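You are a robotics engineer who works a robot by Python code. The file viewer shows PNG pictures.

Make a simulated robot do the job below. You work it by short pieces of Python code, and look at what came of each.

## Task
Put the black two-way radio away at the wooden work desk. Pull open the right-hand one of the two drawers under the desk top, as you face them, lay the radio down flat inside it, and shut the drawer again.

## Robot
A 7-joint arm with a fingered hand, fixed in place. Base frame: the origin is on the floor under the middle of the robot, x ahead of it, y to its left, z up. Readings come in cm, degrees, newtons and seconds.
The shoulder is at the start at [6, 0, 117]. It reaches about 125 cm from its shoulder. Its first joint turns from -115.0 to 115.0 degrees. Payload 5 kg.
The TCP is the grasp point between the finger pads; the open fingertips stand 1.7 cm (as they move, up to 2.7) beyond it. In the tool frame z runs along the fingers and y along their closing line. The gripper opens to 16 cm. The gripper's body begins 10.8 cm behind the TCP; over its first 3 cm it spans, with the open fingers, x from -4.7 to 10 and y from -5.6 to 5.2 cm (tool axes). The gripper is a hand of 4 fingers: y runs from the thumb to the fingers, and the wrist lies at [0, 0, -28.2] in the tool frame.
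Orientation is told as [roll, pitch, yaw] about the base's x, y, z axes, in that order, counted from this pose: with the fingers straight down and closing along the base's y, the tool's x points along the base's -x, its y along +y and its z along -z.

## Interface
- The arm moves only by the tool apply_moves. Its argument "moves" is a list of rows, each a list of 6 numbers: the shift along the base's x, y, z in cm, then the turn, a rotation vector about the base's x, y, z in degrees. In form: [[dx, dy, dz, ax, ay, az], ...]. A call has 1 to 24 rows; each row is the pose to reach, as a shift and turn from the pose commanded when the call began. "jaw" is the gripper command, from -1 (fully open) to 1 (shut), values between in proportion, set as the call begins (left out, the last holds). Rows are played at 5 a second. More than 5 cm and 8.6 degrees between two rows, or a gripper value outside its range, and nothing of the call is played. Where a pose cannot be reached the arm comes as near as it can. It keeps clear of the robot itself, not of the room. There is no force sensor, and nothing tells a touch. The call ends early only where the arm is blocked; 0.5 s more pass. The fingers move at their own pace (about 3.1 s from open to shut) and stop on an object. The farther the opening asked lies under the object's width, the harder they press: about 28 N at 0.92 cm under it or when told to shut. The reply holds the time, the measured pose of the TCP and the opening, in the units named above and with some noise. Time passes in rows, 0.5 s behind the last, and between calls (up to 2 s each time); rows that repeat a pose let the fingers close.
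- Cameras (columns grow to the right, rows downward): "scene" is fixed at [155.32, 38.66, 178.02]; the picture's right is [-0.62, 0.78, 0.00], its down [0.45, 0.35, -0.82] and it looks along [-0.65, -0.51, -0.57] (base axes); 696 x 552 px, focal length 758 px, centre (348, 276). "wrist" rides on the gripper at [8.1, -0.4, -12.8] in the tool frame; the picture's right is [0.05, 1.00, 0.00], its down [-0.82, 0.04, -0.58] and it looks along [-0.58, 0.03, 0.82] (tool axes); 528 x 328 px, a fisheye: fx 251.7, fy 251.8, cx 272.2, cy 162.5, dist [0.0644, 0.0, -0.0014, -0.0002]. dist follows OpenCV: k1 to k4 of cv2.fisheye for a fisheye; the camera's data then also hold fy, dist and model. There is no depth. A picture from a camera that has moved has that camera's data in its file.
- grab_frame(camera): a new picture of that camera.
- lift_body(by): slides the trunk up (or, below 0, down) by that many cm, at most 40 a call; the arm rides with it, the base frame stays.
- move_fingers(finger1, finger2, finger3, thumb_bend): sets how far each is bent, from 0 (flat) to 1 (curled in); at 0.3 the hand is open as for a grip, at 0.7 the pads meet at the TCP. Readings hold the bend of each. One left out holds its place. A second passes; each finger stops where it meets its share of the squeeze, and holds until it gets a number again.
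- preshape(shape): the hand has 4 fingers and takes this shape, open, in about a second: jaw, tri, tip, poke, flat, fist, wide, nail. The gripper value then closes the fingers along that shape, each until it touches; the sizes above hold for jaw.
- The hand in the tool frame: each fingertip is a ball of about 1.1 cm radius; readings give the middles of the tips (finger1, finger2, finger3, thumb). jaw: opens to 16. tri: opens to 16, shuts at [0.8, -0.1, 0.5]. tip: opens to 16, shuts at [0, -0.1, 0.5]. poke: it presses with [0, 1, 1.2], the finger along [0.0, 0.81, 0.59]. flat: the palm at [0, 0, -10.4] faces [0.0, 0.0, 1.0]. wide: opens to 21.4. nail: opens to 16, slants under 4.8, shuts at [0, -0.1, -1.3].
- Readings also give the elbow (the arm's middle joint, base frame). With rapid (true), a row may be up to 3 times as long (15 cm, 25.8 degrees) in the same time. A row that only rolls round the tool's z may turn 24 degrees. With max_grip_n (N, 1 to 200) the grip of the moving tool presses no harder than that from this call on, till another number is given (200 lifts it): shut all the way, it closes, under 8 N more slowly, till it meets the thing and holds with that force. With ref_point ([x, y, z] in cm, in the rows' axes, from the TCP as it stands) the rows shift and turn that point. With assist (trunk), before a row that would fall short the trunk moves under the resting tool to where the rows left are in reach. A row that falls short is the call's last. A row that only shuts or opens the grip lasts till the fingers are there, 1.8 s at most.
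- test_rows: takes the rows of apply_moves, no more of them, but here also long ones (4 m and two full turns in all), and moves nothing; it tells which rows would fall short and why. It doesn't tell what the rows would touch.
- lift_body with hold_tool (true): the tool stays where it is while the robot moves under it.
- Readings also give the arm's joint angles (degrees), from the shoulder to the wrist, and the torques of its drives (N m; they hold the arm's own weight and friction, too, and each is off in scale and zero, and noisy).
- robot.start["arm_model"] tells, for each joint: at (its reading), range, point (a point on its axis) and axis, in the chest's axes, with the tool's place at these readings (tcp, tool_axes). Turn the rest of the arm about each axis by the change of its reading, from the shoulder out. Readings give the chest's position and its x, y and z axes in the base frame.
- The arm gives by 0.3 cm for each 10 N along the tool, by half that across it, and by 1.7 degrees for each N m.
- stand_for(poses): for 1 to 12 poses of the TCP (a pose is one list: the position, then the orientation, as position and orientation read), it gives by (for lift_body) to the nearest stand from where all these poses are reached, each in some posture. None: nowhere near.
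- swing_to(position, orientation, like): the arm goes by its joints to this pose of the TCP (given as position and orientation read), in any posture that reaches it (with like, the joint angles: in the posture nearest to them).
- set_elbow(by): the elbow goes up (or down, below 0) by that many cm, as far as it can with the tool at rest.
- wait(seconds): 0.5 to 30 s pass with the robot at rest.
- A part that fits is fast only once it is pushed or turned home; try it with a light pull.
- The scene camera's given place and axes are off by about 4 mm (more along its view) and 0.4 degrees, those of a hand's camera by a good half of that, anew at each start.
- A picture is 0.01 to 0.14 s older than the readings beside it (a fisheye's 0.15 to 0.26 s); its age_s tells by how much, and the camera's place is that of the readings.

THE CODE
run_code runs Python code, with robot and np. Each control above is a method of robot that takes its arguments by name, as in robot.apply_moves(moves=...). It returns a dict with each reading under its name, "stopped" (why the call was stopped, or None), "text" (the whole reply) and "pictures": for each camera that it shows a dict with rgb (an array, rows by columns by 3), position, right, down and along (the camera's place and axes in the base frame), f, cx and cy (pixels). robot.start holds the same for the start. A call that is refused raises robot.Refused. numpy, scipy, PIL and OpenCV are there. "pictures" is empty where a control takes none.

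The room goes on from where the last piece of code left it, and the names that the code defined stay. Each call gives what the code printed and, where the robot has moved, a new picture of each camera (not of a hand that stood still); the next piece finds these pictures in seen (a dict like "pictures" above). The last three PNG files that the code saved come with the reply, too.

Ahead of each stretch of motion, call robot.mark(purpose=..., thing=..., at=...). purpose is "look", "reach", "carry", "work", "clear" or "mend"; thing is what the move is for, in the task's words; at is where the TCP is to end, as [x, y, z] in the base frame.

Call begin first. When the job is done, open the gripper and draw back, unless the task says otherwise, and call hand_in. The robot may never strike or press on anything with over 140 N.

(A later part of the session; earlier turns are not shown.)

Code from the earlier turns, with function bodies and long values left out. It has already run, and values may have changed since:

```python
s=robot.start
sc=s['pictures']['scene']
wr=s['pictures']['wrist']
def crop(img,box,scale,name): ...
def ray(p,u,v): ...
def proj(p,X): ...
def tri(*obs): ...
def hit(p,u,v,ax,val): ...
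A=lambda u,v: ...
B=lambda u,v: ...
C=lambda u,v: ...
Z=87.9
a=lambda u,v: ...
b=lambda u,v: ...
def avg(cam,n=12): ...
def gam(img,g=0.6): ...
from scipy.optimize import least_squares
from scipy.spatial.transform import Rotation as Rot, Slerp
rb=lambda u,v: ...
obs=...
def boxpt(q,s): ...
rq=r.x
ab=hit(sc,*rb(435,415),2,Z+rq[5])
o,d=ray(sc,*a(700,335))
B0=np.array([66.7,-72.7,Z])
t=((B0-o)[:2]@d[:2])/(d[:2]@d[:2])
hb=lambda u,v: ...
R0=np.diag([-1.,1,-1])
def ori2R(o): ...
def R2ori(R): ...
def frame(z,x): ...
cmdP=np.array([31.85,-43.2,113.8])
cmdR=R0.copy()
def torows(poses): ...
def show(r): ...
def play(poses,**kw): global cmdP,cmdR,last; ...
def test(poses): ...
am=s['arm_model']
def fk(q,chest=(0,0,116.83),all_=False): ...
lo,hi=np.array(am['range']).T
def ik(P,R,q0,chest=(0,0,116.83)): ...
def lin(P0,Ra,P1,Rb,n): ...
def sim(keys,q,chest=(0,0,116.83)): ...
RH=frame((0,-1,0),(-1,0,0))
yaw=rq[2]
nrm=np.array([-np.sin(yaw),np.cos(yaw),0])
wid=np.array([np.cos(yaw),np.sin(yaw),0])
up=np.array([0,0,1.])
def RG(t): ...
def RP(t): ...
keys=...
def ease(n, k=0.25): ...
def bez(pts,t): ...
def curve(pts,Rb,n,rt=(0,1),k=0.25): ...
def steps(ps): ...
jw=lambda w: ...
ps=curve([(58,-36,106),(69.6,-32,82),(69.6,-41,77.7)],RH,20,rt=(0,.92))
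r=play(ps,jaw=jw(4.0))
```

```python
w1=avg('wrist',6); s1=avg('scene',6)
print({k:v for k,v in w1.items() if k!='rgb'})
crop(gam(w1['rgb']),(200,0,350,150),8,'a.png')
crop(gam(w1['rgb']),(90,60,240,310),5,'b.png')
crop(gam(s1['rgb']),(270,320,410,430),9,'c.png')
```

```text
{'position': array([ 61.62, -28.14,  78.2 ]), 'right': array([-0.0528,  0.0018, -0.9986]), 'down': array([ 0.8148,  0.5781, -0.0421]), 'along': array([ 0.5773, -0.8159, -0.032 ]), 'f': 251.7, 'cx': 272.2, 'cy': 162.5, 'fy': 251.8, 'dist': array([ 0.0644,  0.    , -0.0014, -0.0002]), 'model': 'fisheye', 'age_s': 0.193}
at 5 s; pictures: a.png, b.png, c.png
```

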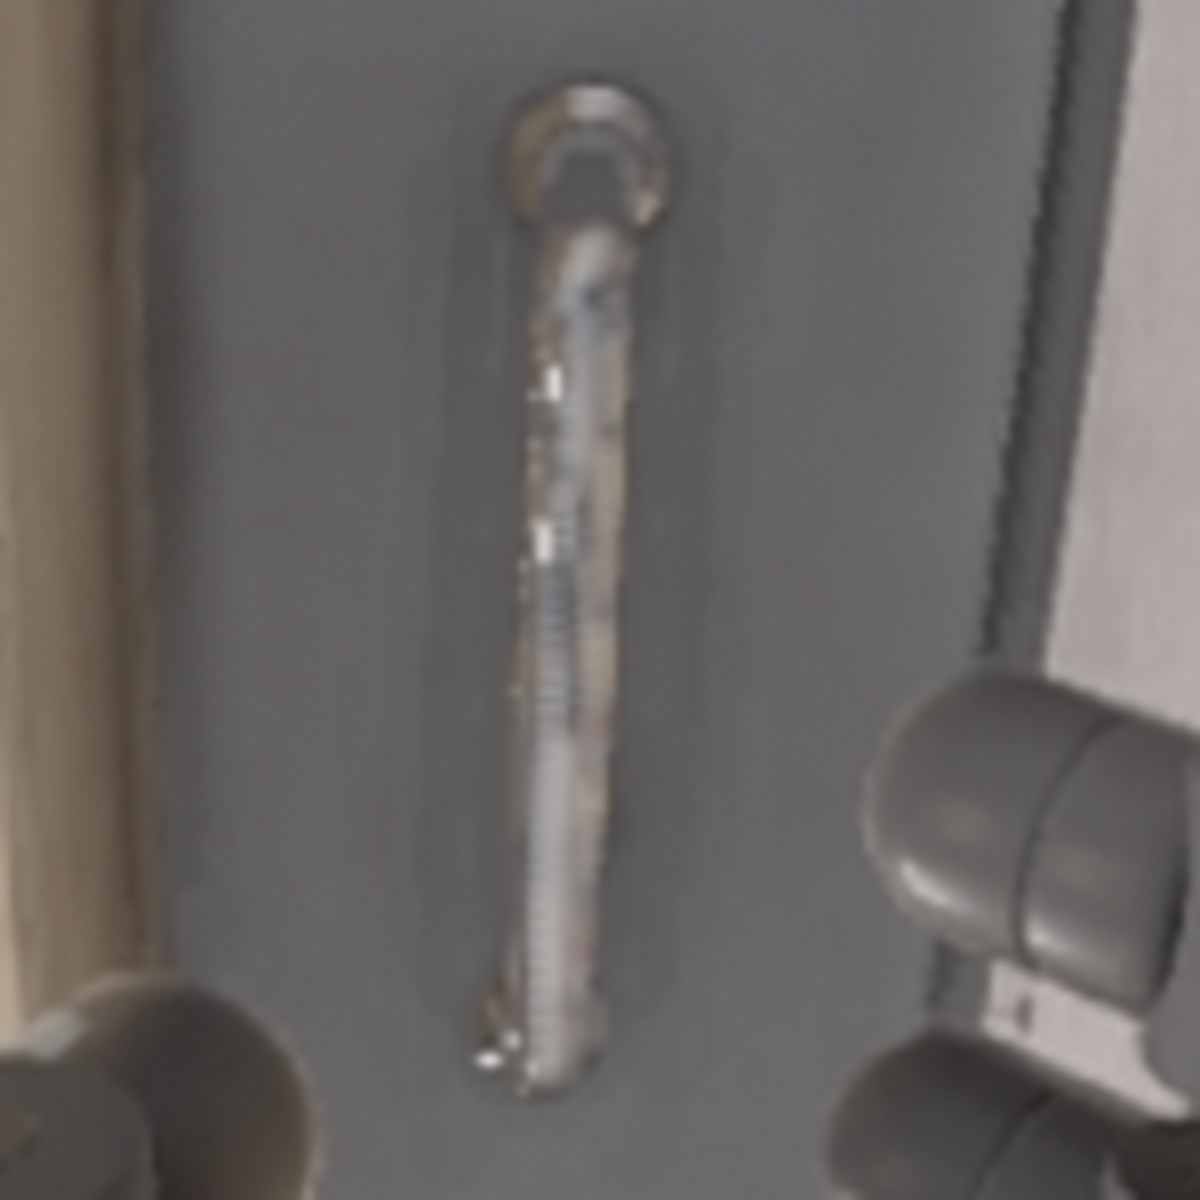

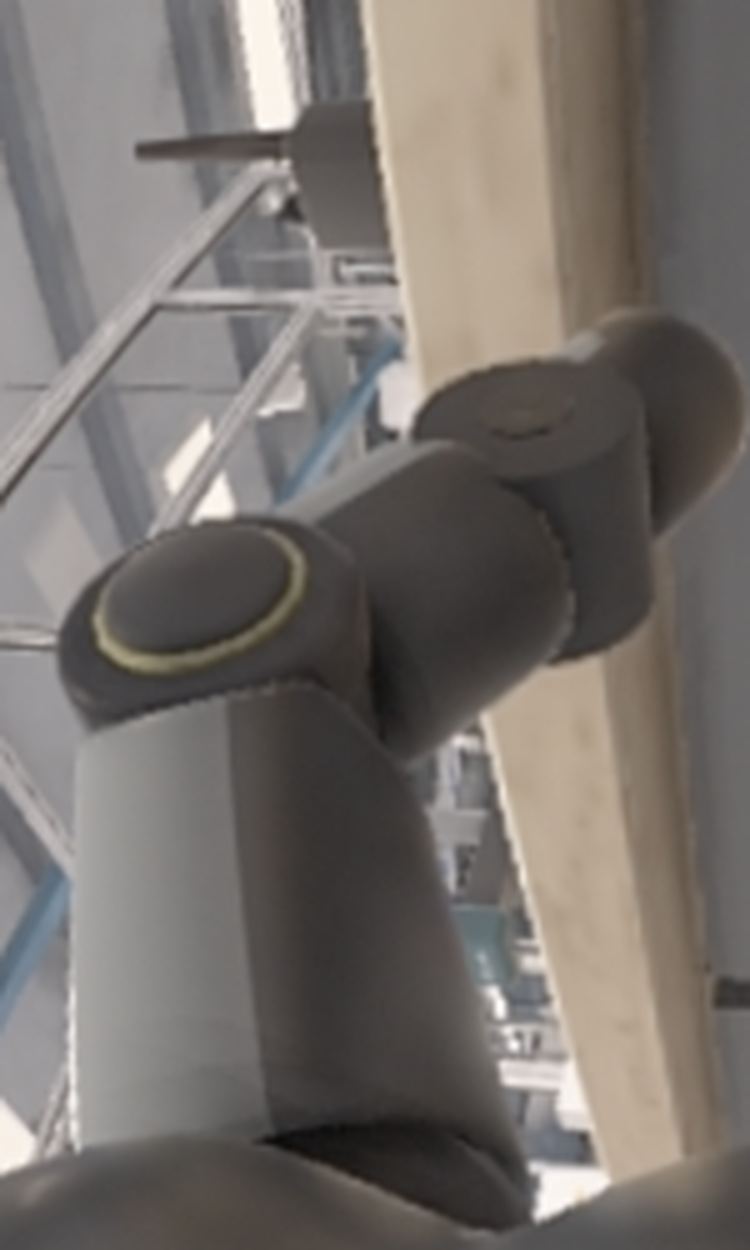

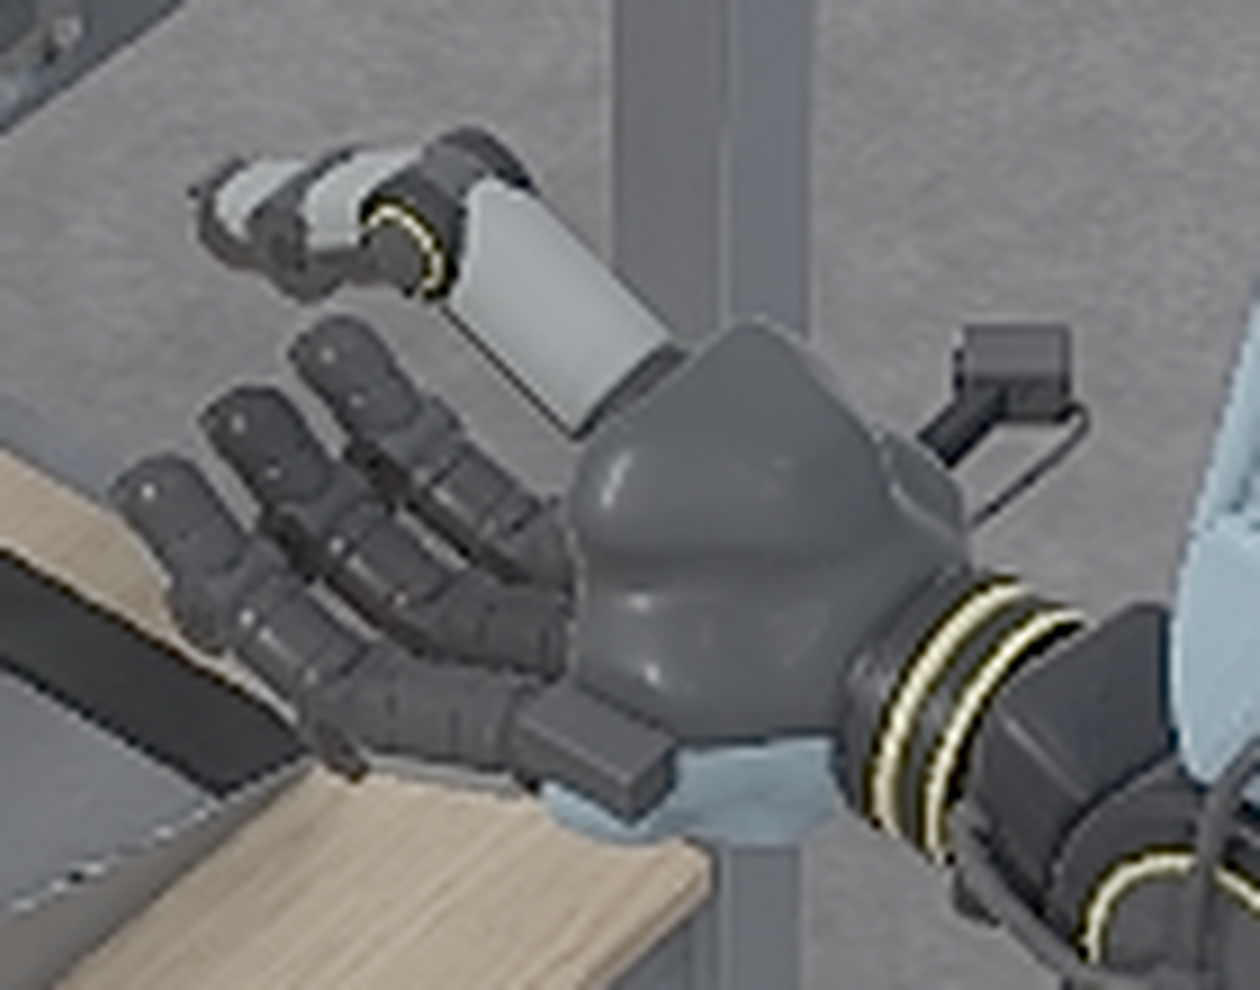

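```python
wa=lambda u,v:(200+u/8-.5,v/8-.5)
wb=lambda u,v:(90+u/5-.5,60+v/5-.5)
sc_=lambda u,v:(270+u/9-.5,320+v/9-.5)
print('foot R',tri((w1,*wa(590,165)),(sc,*hb(778,290))))
print('foot L',tri((w1,*wa(540,1030)),(sc,*hb(268,645))))
print('ant tip',tri((w1,*wb(137,150)),(sc,*rb(392,108))))
print('bar',hit(w1,*wa(578,450),1,-52),hit(w1,*wa(530,450),1,-52),hit(w1,*wa(630,450),1,-52),hit(w1,*wa(560,900),1,-52))
print('top lower edge',hit(w1,*wb(548,150),1,-49.9),'upper',hit(w1,*wb(378,150),1,-49.9))
print('drawer bottom',hit(w1,*wa(1030,300),1,-56),'top',hit(w1,*wa(145,300),1,-56))
def tool(X,P=None,R=None): return ((cmdR if R is None else R).T@(np.array(X)-(cmdP if P is None else P))).round(2)
Pn=np.array(last['position']);Rn=ori2R(last['orientation'])
for nm,uv,xx in (('knuckle',(200,590),1.6),('knuckle out',(58,660),1.2),('dip',(530,418),1.2),('dip out',(413,430),1.1),('tip',(650,410),0)):
    print(nm,tool(hit(w1,*wb(*uv),0,Pn[0]-xx),Pn,Rn))
print('knuckle',tool(hit(s1,*sc_(403,250),0,Pn[0]+1.6),Pn,Rn),'dip',tool(hit(s1,*sc_(280,255),0,Pn[0]+1.2),Pn,Rn))
for t in last['fingertips']:
    X=Pn+Rn@np.array(t); print((proj(s1,X)+.5-(270,320))*9,(proj(w1,X)+.5-(200,0))*8)
print('radio edges',[hit(w1,*wb(*uv),2,z) for uv,z in (((305,102),98.9),((318,245),98.9))])
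```

```text
foot R (array([ 63.36, -55.74,  77.92]), [0.05, 0.05])
foot L (array([ 76.1 , -55.75,  77.96]), [0.09, 0.09])
ant tip (array([ 75.84, -69.72, 106.49]), [0.07, 0.07])
bar [ 66.38 -52.    77.95] [ 66.41 -52.    78.5 ] [ 66.35 -52.    77.34] [ 72.17 -52.    77.88]
top lower edge [ 69.21 -49.9   84.44] upper [ 69.19 -49.9   87.78]
drawer bottom [ 64.65 -56.    72.  ] top [ 65.27 -56.    83.78]
knuckle [ 1.61 -6.11 -5.34]
knuckle out [ 1.21 -7.4  -5.92]
dip [ 1.21 -4.13 -1.81]
dip out [ 1.11 -5.39 -1.96]
tip [ 0.01 -3.32  0.43]
knuckle [-1.59 -6.03 -4.79] dip [-1.19 -3.57 -0.82]
[363.43037469 355.79436661] [1040.88558007  790.10376858]
[277.10394292 424.94326018] [ 976.20121971 1154.69931553]
[189.47380014 495.4432123 ] [ 914.89651461 1457.6453076 ]
[274.15634733 215.70799459] [ 165.36921334 1139.70547683]
radio edges [array([ 74.1 , -69.33,  98.9 ]), array([ 79.27, -68.49,  98.9 ])]
at 5 s; pictures: none, as the robot has not moved
```

```python
ph=np.radians(8); RH2=frame((0,-np.cos(ph),np.sin(ph)),(-1,0,0))
G=np.array([69.7,-53.1,78.05])
robot.mark(purpose='reach',thing='handle of the right-hand drawer',at=G.tolist())
ps=curve([(69.7,-47,77.6),G],RH2,7,rt=(0,.7),k=.35); print(steps(ps))
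r=play(ps)
if r['stopped'] is None:
    r=play([(cmdP,cmdR)],jaw=1)
```

```text
(np.float64(2.61395301548332), np.float64(2.466960352422908))
t 6.6
stopped None
position [69.87, -53.29, 78.07]
orientation [-98.1, -0.1, 0.2]
grip_width 4.0
bend [0.6, 0.6, 0.6, 0.6]
fingertips [[3.06, 3.05, 0.7], [0.02, 3.03, 0.67], [-3.02, 2.98, 0.61], [-0.01, -3.28, 0.41]]
joint angles [14.5, 84.3, -10.1, 78.1, -104.3, 83.8, -14.4]
joint torques [-0.05, -47.08, -3.09, -6.15, -0.59, 2.3, 0.25]
elbow [54.3, -13.48, 116.07]
chest position [0.15, -0.0, 115.17]
cmd [ 69.7  -53.1   78.05] [-98.   0.   0.]
t 8.7
stopped None
position [69.86, -53.25, 78.06]
orientation [-98.1, -0.1, 0.2]
grip_width 0.0
bend [0.73, 0.7, 0.73, 0.7]
fingertips [[3.04, 0.36, 0.47], [-0.05, 0.89, 0.72], [-2.96, 0.3, 0.29], [-0.02, -0.86, 0.28]]
joint angles [14.5, 84.2, -10.1, 78.1, -104.3, 83.8, -14.3]
joint torques [0.11, -46.73, -2.97, -6.31, -0.55, 2.24, 0.2]
elbow [54.3, -13.48, 116.07]
chest position [0.14, -0.01, 115.17]
cmd [ 69.7  -53.1   78.05] [-98.   0.   0.]
at 9 s; pictures: scene, wrist
```

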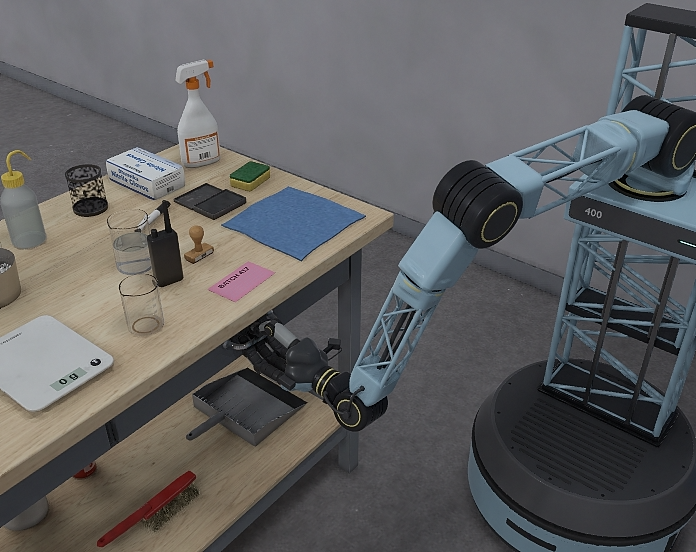

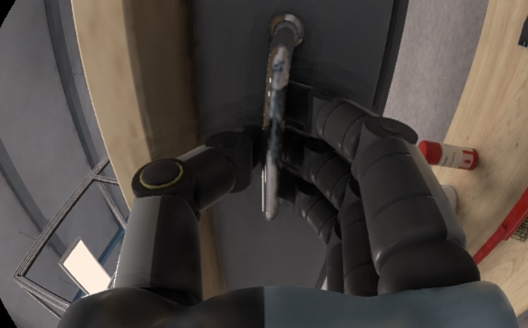

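```python
w2=seen['wrist']; s2=seen['scene']
T=G+[0,24,0]
robot.mark(purpose='work',thing='right-hand drawer',at=T.tolist())
ps=curve([T],RH2,16,k=.3); print(steps(ps))
r=play(ps)
```

```text
(np.float64(2.1238938053097414), np.float64(1.582539105850838e-14))
t 12.4
stopped None
position [69.74, -29.46, 78.18]
orientation [-98.0, -0.1, 0.1]
grip_width 0.0
bend [0.75, 0.69, 0.75, 0.71]
fingertips [[3.03, -0.36, 0.32], [0.03, 1.06, 0.75], [-2.98, -0.44, 0.18], [-0.01, -0.47, 0.23]]
joint angles [1.0, 82.1, -0.4, 86.1, -92.6, 97.2, -11.9]
joint torques [-3.63, -45.01, 2.12, -5.2, -0.93, 2.73, 0.32]
elbow [56.01, -0.9, 118.36]
chest position [0.04, 0.02, 115.88]
cmd [ 69.7  -29.1   78.05] [-98.   0.   0.]
at 12 s; pictures: scene, wrist
```

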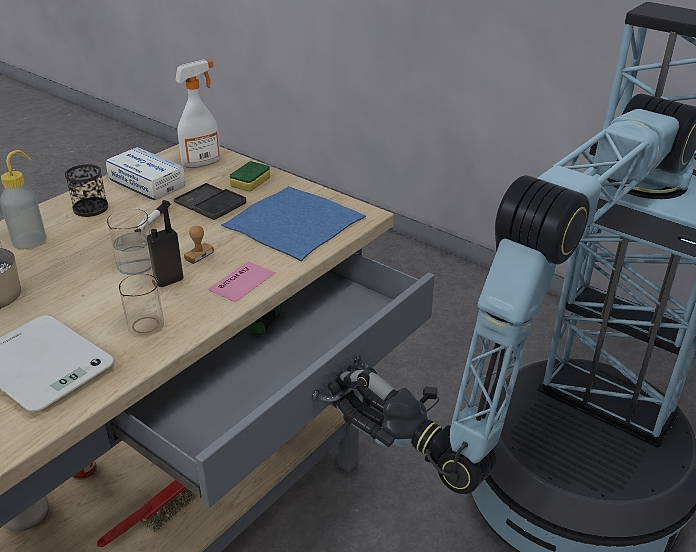

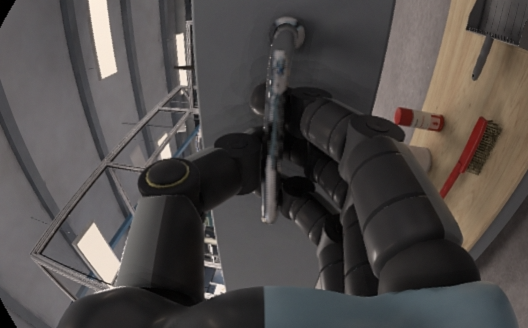

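```python
s3=avg('scene',8)
crop(gam(s3['rgb']),(90,240,450,520),3.6,'a.png')
crop(gam(s3['rgb']),(230,240,450,370),6,'b.png')
crop(gam(s3['rgb']),(95,390,255,515),8,'c.png')
```

```text
at 12 s; pictures: a.png, b.png, c.png
```

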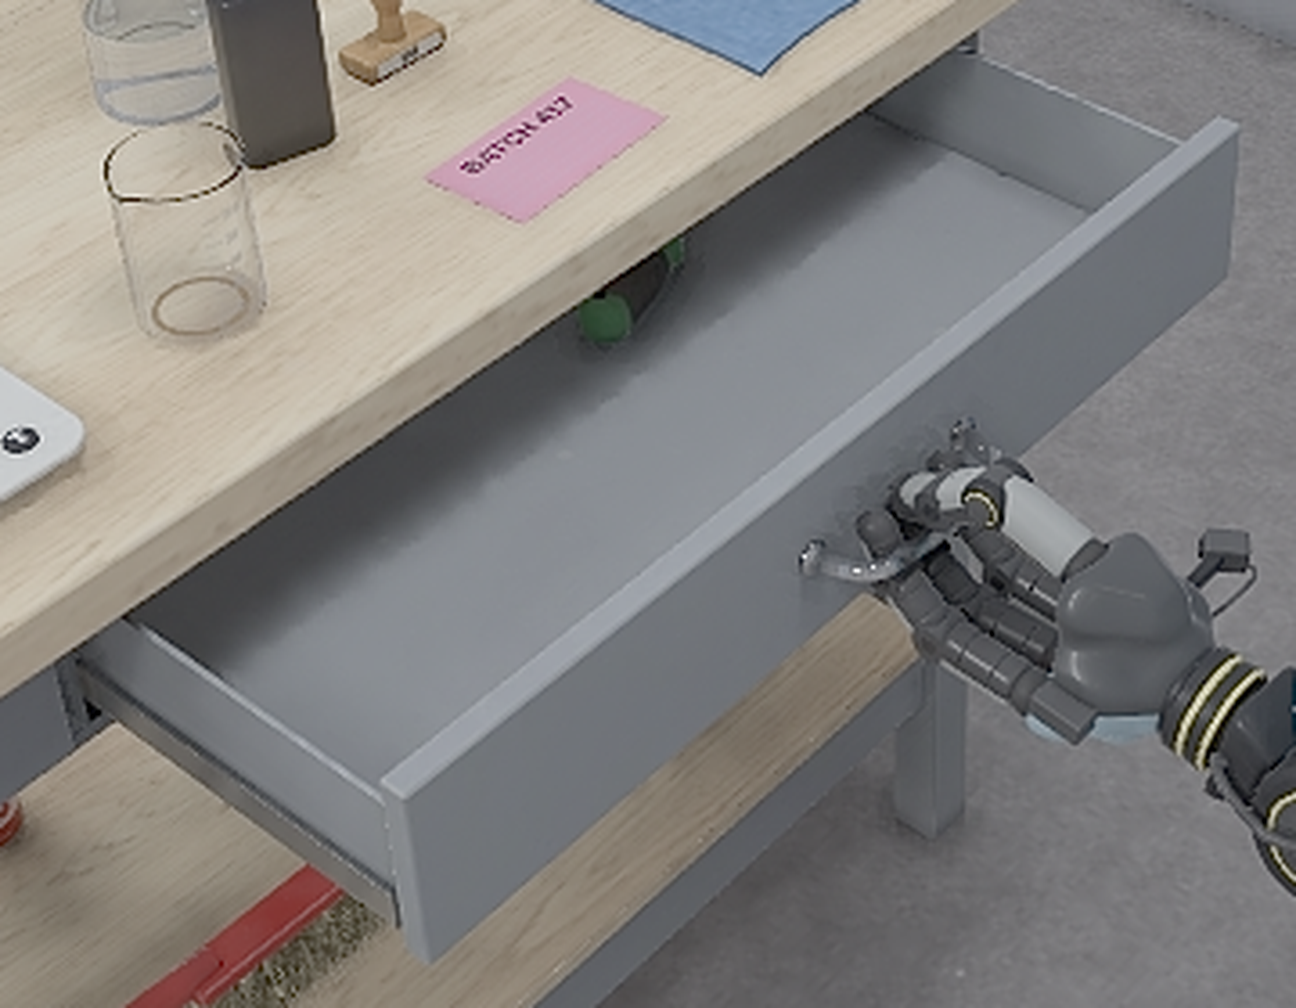

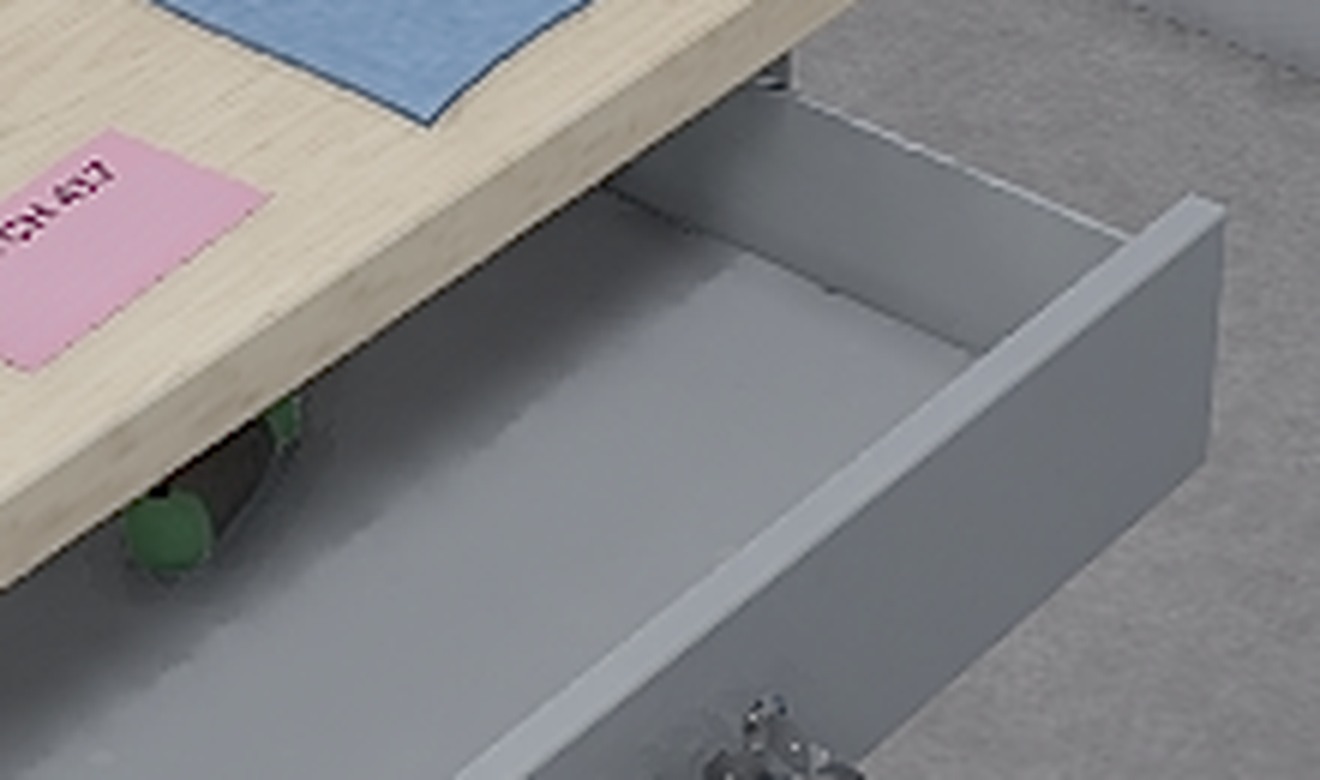

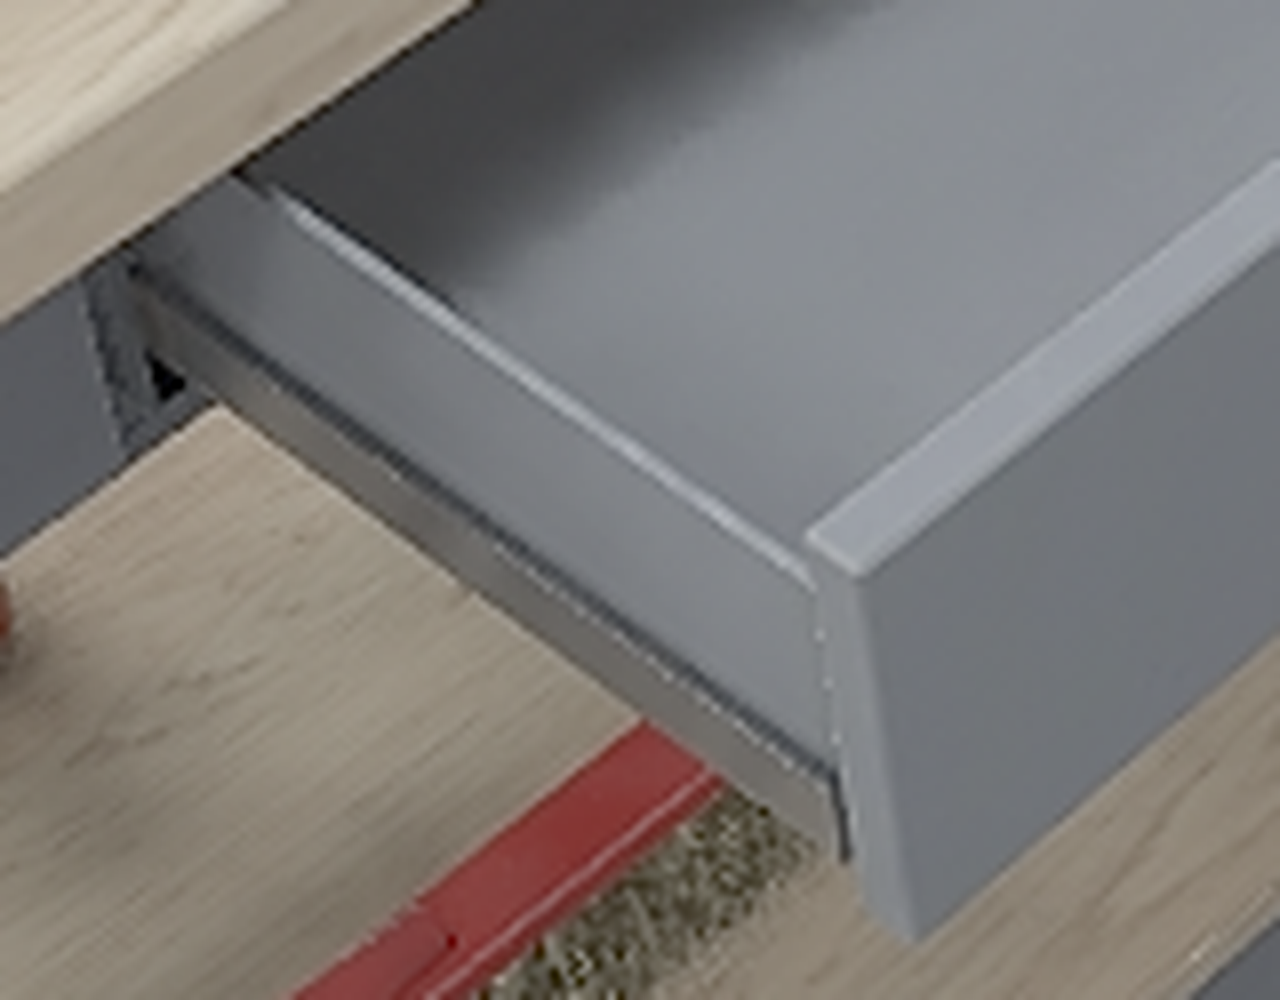

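```python
da=lambda u,v:(90+u/3.6-.5,240+v/3.6-.5)
db=lambda u,v:(230+u/6-.5,240+v/6-.5)
dc=lambda u,v:(95+u/8-.5,390+v/8-.5)
print('foot',hit(s3,*da(812,558),2,77.95),hit(s3,*da(962,432),2,77.95))
yf=-32.4
for nm,uv in (('TL',dc(862,577)),('BL',dc(917,943)),('TR',db(1226,209)),('BR',db(1206,462))): print(nm,hit(s3,*uv,1,yf))
print('inner top',hit(s3,*dc(805,535),2,83.8),hit(s3,*db(1192,193),2,83.8))
for x in (36,36.5,37,37.5): print(x,'wall top',hit(s3,*db(1000,185),0,x),'floor',hit(s3,*db(900,317),0,x))
for x in (102,102.5,103): print(x,'Lwall top',hit(s3,*dc(600,430),0,x),'Lwall bottom',hit(s3,*dc(600,690),0,x))
print('driver',hit(s3,*db(168,530),2,74.5),hit(s3,*db(280,420),2,74.5))
```

```text
foot [ 76.48 -31.61  77.95] [ 63.63 -31.59  77.95]
TL [103.74 -32.4   82.88]
BL [103.83 -32.4   71.49]
TR [ 34.7  -32.4   82.71]
BR [ 34.72 -32.4   70.91]
inner top [104.19 -33.45  83.8 ] [ 35.98 -33.13  83.8 ]
36 wall top [ 36.   -41.62  80.59] floor [ 36.   -46.11  72.37]
36.5 wall top [ 36.5  -41.28  81.  ] floor [ 36.5  -45.75  72.82]
37 wall top [ 37.   -40.95  81.41] floor [ 37.   -45.4   73.26]
37.5 wall top [ 37.5  -40.61  81.81] floor [ 37.5  -45.04  73.7 ]
102 Lwall top [102.   -43.35  78.41] Lwall bottom [102.   -45.35  68.51]
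102.5 Lwall top [102.5  -42.58  79.34] Lwall bottom [102.5  -44.56  69.54]
103 Lwall top [103.   -41.82  80.28] Lwall bottom [103.   -43.77  70.56]
driver [ 65.61 -57.47  74.5 ] [ 58.2  -58.78  74.5 ]
at 12 s; pictures: none, as the robot has not moved
```

```python
T=G+[0,30,0]
robot.mark(purpose='work',thing='right-hand drawer',at=T.tolist())
ps=curve([T],RH2,6,k=.35); print(steps(ps))
r=play(ps)
```

```text
(np.float64(1.5365853658536572), np.float64(0.0))
t 14.0
stopped None
position [69.57, -23.2, 78.19]
orientation [-98.1, -0.1, 0.1]
grip_width 0.0
bend [0.75, 0.69, 0.75, 0.71]
fingertips [[3.03, -0.36, 0.32], [0.03, 1.06, 0.75], [-3.03, -0.38, 0.26], [-0.01, -0.47, 0.23]]
joint angles [-4.8, 83.9, -0.8, 84.1, -86.9, 98.2, -12.0]
joint torques [-3.6, -45.85, 2.54, -4.62, -0.79, 2.48, 0.23]
elbow [55.84, 4.2, 118.44]
chest position [0.08, -0.04, 117.31]
cmd [ 69.7  -23.1   78.05] [-98.   0.   0.]
at 14 s; pictures: scene, wrist
```

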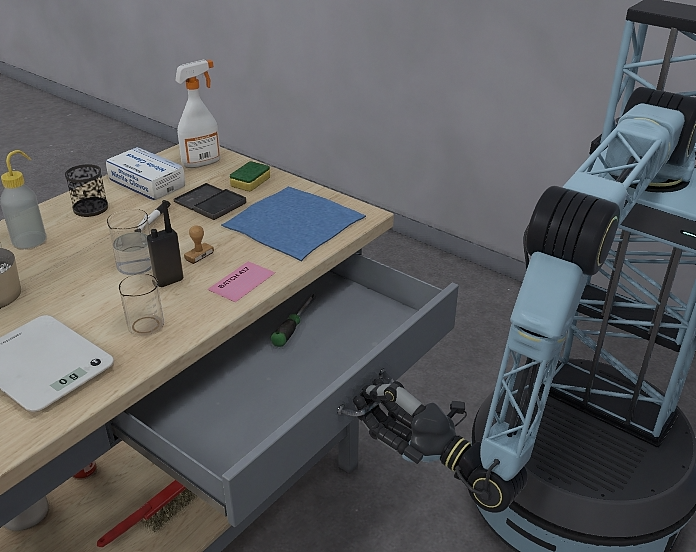

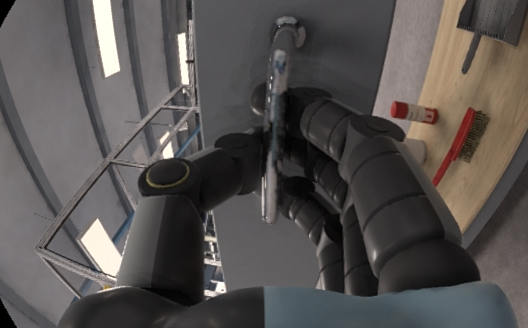

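```python
P0=np.array(s['position'])
print('knuckle at 16',tool(hit(wr,115.5,182.5,0,P0[0]-1.6),P0,R0))
s4=avg('scene',8); crop(gam(s4['rgb']),(200,250,470,440),4.8,'a.png')
def hand(w):
    k=6.1+(w-4)*(0.17); t=w/2+1.1; S=[]
    def seg(a,b,r,n=5):
        for u in np.linspace(0,1,n): S.append((*(np.array(a)*(1-u)+np.array(b)*u),r))
    seg((0,-t-.2,.45),(0,-k,-5.3),1.3); seg((0,-k,-5.3),(0,-4.2,-11.5),1.6)
    for x in (-3,0,3):
        seg((x,t,.65),(x,k-.2,-5),1.25); seg((x,k-.2,-5),(x,3.9,-11),1.35)
    for x in (-4,-2,0,2,4):
        for y in (-4.7,-2,0,2,4.3):
            for z in (-11.4,-13,-14.5,-16): S.append((x,y,z,1.0))
    seg((0,0,-18),(0,0,-22),4.2,3); S.append((0,0,-28.2,6.5)); S.append((8.1,-.4,-13.5,2.5))
    return np.array(S)
def dbox(X,lo_,hi_):
    d=np.maximum(np.array(lo_)-X,X-np.array(hi_)); return np.linalg.norm(np.maximum(d,0),axis=1)+np.minimum(d.max(1),0)
def dcyl(X,c,r,zt):
    d=np.stack([np.linalg.norm(X[:,:2]-c,axis=1)-r,X[:,2]-zt],1); return np.linalg.norm(np.maximum(d,0),axis=1)+np.minimum(d.max(1),0)
OB={'top':lambda X:dbox(X,(25.4,-125,84.3),(190,-49.8,87.9)),'front':lambda X:dbox(X,(35,-27.6,71.8),(104.4,-25.8,83.7)),
'bar':lambda X:dbox(X,(63,-26,77.3),(77,-21.3,78.5)),'floor':lambda X:dbox(X,(35,-70,71.8),(104.4,-26,73.1)),
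'b1':lambda X:dcyl(X,(89.75,-62.4),3.6,97.3),'b2':lambda X:dcyl(X,(77.6,-80.8),4.3,99.1),'stamp':lambda X:np.minimum(dcyl(X,(66.6,-72.6),1.7,95.3),dbox(X,(63.5,-74.3,87),(69.9,-71,90)))}
def clear(ps,w,extra=None):
    out={}
    for i,(P,R) in enumerate(ps):
        H=hand(w if np.isscalar(w) else w[i])
        if extra is not None: H=np.vstack([H,extra])
        X=P+H[:,:3]@R.T
        for k,f in OB.items():
            d=(f(X)-H[:,3]).min()
            if k not in out or d<out[k][0]: out[k]=(round(float(d),1),i)
    return out
RC=np.array([77.15,-70.45,0])
def RG2(t,dl): return Rot.from_euler('z',dl,degrees=True).as_matrix()@RG(t)
for t in (10,14):
  for dl in (0,4,7,10): print(t,dl,clear([(RC+[0,0,94.7],RG2(t,dl))],8.5))
Rg=RG2(12,6); PRE=RC+7*nrm-0.7*wid+[0,0,103]
ps=curve([(69.7,-11,77.5),(69.7,-12,88),(71,-16,106),(76,-45,106),PRE],Rg,24,rt=(.1,.88),k=.16)
print(steps(ps),PRE); print(clear(ps[2:],np.minimum(8.5,4+np.arange(3,25)*1.)))
print(np.array([p for p,_ in ps]).round(1)[:10]); _=test(ps)
```

```text
knuckle at 16 [ 1.6  -6.65 -5.48]
10 0 {'top': (2.5, 0), 'front': (16.3, 0), 'bar': (22.4, 0), 'floor': (17.3, 0), 'b1': (-0.1, 0), 'b2': (3.9, 0), 'stamp': (2.1, 0)}
10 4 {'top': (2.5, 0), 'front': (15.9, 0), 'bar': (21.6, 0), 'floor': (17.3, 0), 'b1': (0.3, 0), 'b2': (4.3, 0), 'stamp': (1.8, 0)}
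10 7 {'top': (2.5, 0), 'front': (15.7, 0), 'bar': (21.1, 0), 'floor': (17.3, 0), 'b1': (0.6, 0), 'b2': (4.6, 0), 'stamp': (1.6, 0)}
10 10 {'top': (2.5, 0), 'front': (15.6, 0), 'bar': (20.8, 0), 'floor': (17.3, 0), 'b1': (0.8, 0), 'b2': (4.9, 0), 'stamp': (1.5, 0)}
14 0 {'top': (2.5, 0), 'front': (17.9, 0), 'bar': (24.0, 0), 'floor': (17.3, 0), 'b1': (-0.1, 0), 'b2': (4.0, 0), 'stamp': (2.2, 0)}
14 4 {'top': (2.5, 0), 'front': (17.6, 0), 'bar': (23.3, 0), 'floor': (17.3, 0), 'b1': (0.3, 0), 'b2': (4.3, 0), 'stamp': (2.0, 0)}
14 7 {'top': (2.5, 0), 'front': (17.4, 0), 'bar': (22.8, 0), 'floor': (17.3, 0), 'b1': (0.6, 0), 'b2': (4.6, 0), 'stamp': (1.8, 0)}
14 10 {'top': (2.5, 0), 'front': (17.2, 0), 'bar': (22.5, 0), 'floor': (17.3, 0), 'b1': (0.9, 0), 'b2': (4.9, 0), 'stamp': (1.6, 0)}
(np.float64(3.4649566076346288), np.float64(5.828717619295744)) [ 78.5345328  -63.55267668 103.        ]
{'top': (10.8, 21), 'front': (4.2, 0), 'bar': (2.1, 0), 'floor': (4.5, 0), 'b1': (4.9, 21), 'b2': (11.9, 21), 'stamp': (10.1, 21)}
[[ 69.7 -22.6  78. ]
 [ 69.7 -21.2  78.1]
 [ 69.7 -19.   78.5]
 [ 69.8 -16.4  80.3]
 [ 69.9 -15.1  83.4]
 [ 70.2 -15.3  86.8]
 [ 70.6 -16.5  90.1]
 [ 71.  -18.4  92.9]
 [ 71.5 -20.7  95.4]
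 [ 72.  -23.4  97.6]]
every row is in reach
fingertips at the last pose, as now bent (base frame): [[78.8, -64.5, 105.9], [77.4, -64.0, 102.9], [79.1, -63.3, 100.0], [79.1, -63.8, 103.0]]
at 14 s; pictures: scene, wrist, a.png
```

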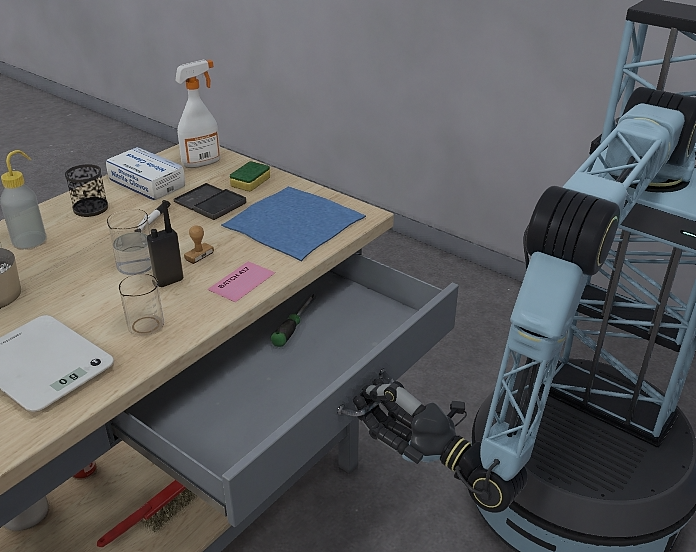

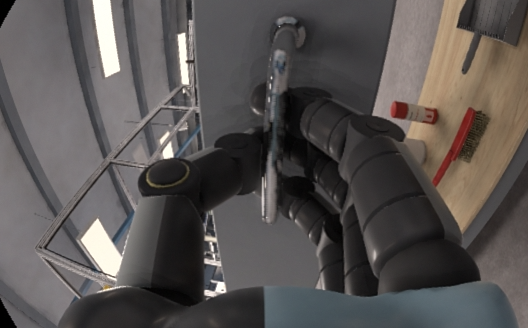

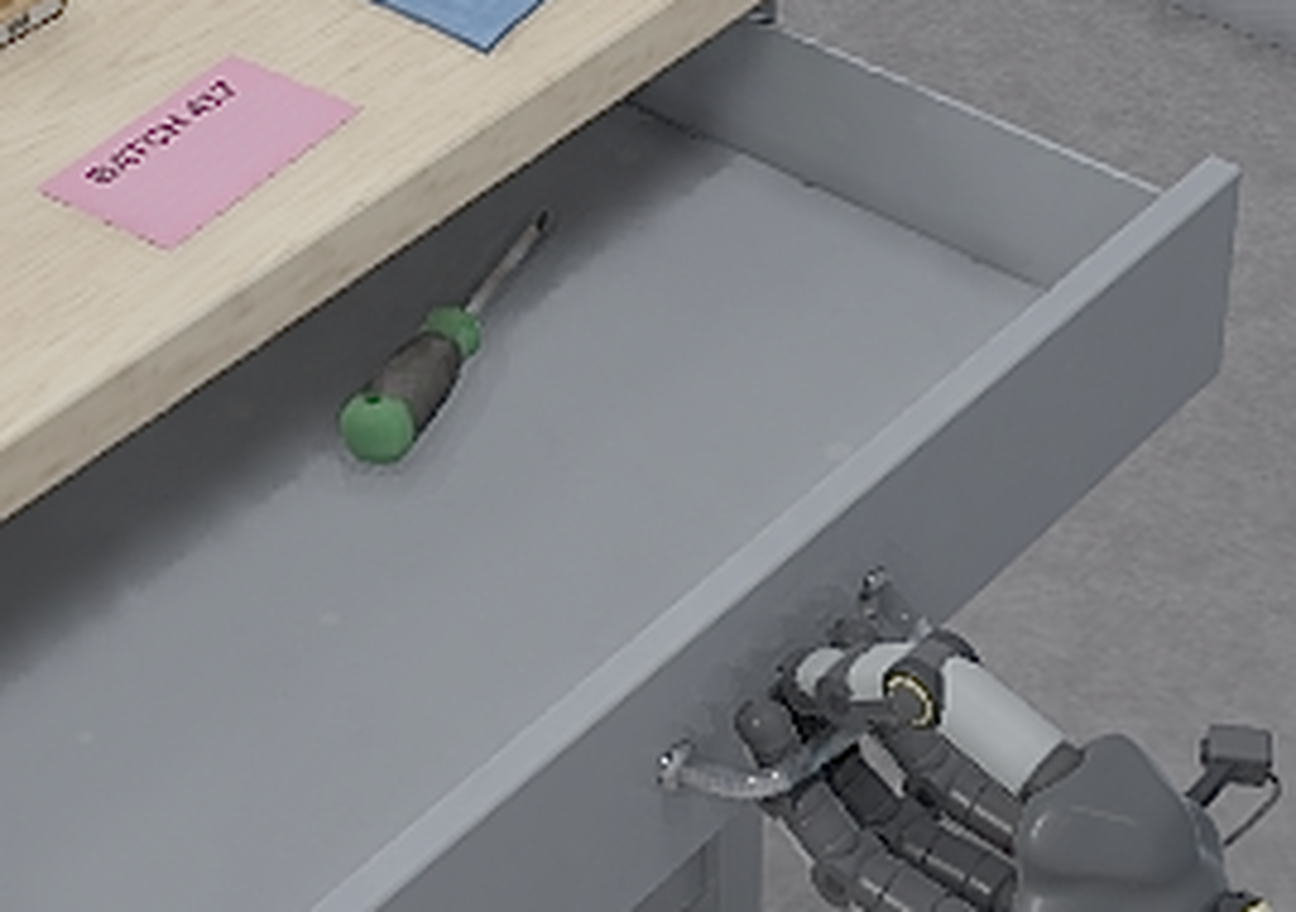

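```python
robot.mark(purpose='clear',thing='handle of the right-hand drawer',at=cmdP.tolist())
r=play([(cmdP,cmdR)],jaw=jw(4.0))
Rg=RG2(13,7); PRE=RC+6.5*nrm-1.0*wid+[0,0,102.5]
ps=curve([(69.7,-11,77.5),(69.7,-12,88),(71,-16,106),(76,-45,106),PRE],Rg,22,rt=(.1,.88),k=.18)
print(steps(ps),clear(ps[2:],8.5))
robot.mark(purpose='reach',thing='black two-way radio',at=PRE.round(1).tolist())
r=play(ps,jaw=jw(8.2))
```

```text
t 15.8
stopped None
position [69.79, -22.91, 78.12]
orientation [-98.1, -0.1, 0.2]
grip_width 4.06
bend [0.6, 0.6, 0.6, 0.6]
fingertips [[2.98, 2.95, 0.58], [-0.01, 3.08, 0.56], [-2.97, 2.98, 0.57], [0.03, -3.32, 0.36]]
joint angles [-5.0, 83.9, -0.7, 84.0, -86.9, 98.2, -12.1]
joint torques [0.27, -44.79, 0.04, -4.1, -0.42, 2.31, 0.24]
elbow [55.86, 4.14, 118.31]
chest position [0.09, -0.03, 117.31]
cmd [ 69.7  -23.1   78.05] [-98.   0.   0.]
(np.float64(3.8860367146651846), np.float64(6.513705216931237)) {'top': (10.3, 19), 'front': (4.5, 0), 'bar': (2.8, 0), 'floor': (4.7, 0), 'b1': (4.6, 19), 'b2': (11.4, 19), 'stamp': (9.4, 19)}
t 20.7
stopped None
position [78.23, -63.88, 102.34]
orientation [0.4, 77.1, 80.2]
grip_width 8.09
bend [0.5, 0.5, 0.5, 0.5]
fingertips [[3.03, 5.03, 0.54], [-0.01, 5.09, 0.63], [-2.97, 5.15, 0.56], [-0.04, -5.27, 0.38]]
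joint angles [23.8, 65.0, -3.5, 64.4, -86.8, 68.3, -142.6]
joint torques [-0.06, -51.64, -0.75, -12.94, -1.56, 1.38, 0.2]
elbow [49.09, -19.3, 134.63]
chest position [0.1, -0.06, 117.33]
cmd [ 78.1  -63.94 102.5 ] [ 0.  77.  79.9]
at 21 s; pictures: scene, wrist
```

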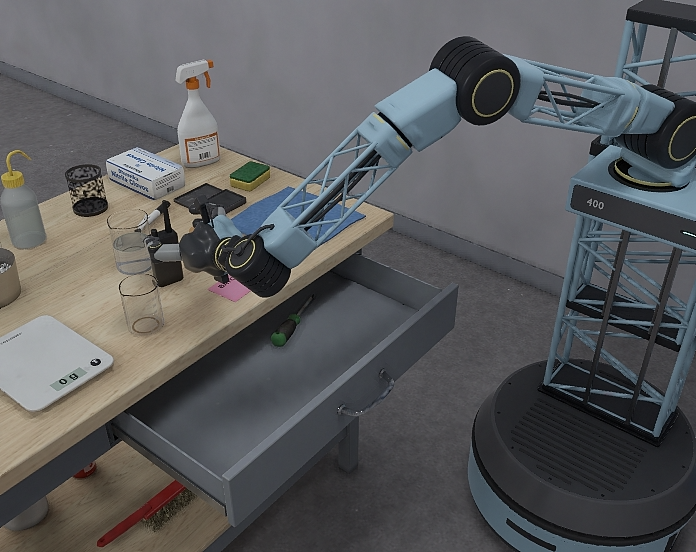

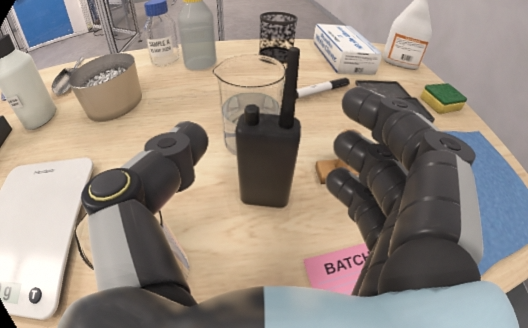

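```python
w5=avg('wrist',8); s5=avg('scene',8)
print({k:v for k,v in w5.items() if k!='rgb'})
crop(gam(w5['rgb'],.5),(200,40,340,220),6.5,'a.png')
crop(gam(w5['rgb'],.7),(60,110,230,310),6,'b.png')
crop(gam(s5['rgb']),(110,190,290,350),7,'c.png')
```

```text
{'position': array([ 80.6 , -53.39, 113.09]), 'right': array([-0.985 ,  0.1648,  0.0514]), 'down': array([ 0.0892,  0.741 , -0.6655]), 'along': array([-0.1478, -0.651 , -0.7446]), 'f': 251.7, 'cx': 272.2, 'cy': 162.5, 'fy': 251.8, 'dist': array([ 0.0644,  0.    , -0.0014, -0.0002]), 'model': 'fisheye', 'age_s': 0.171}
at 21 s; pictures: a.png, b.png, c.png
```

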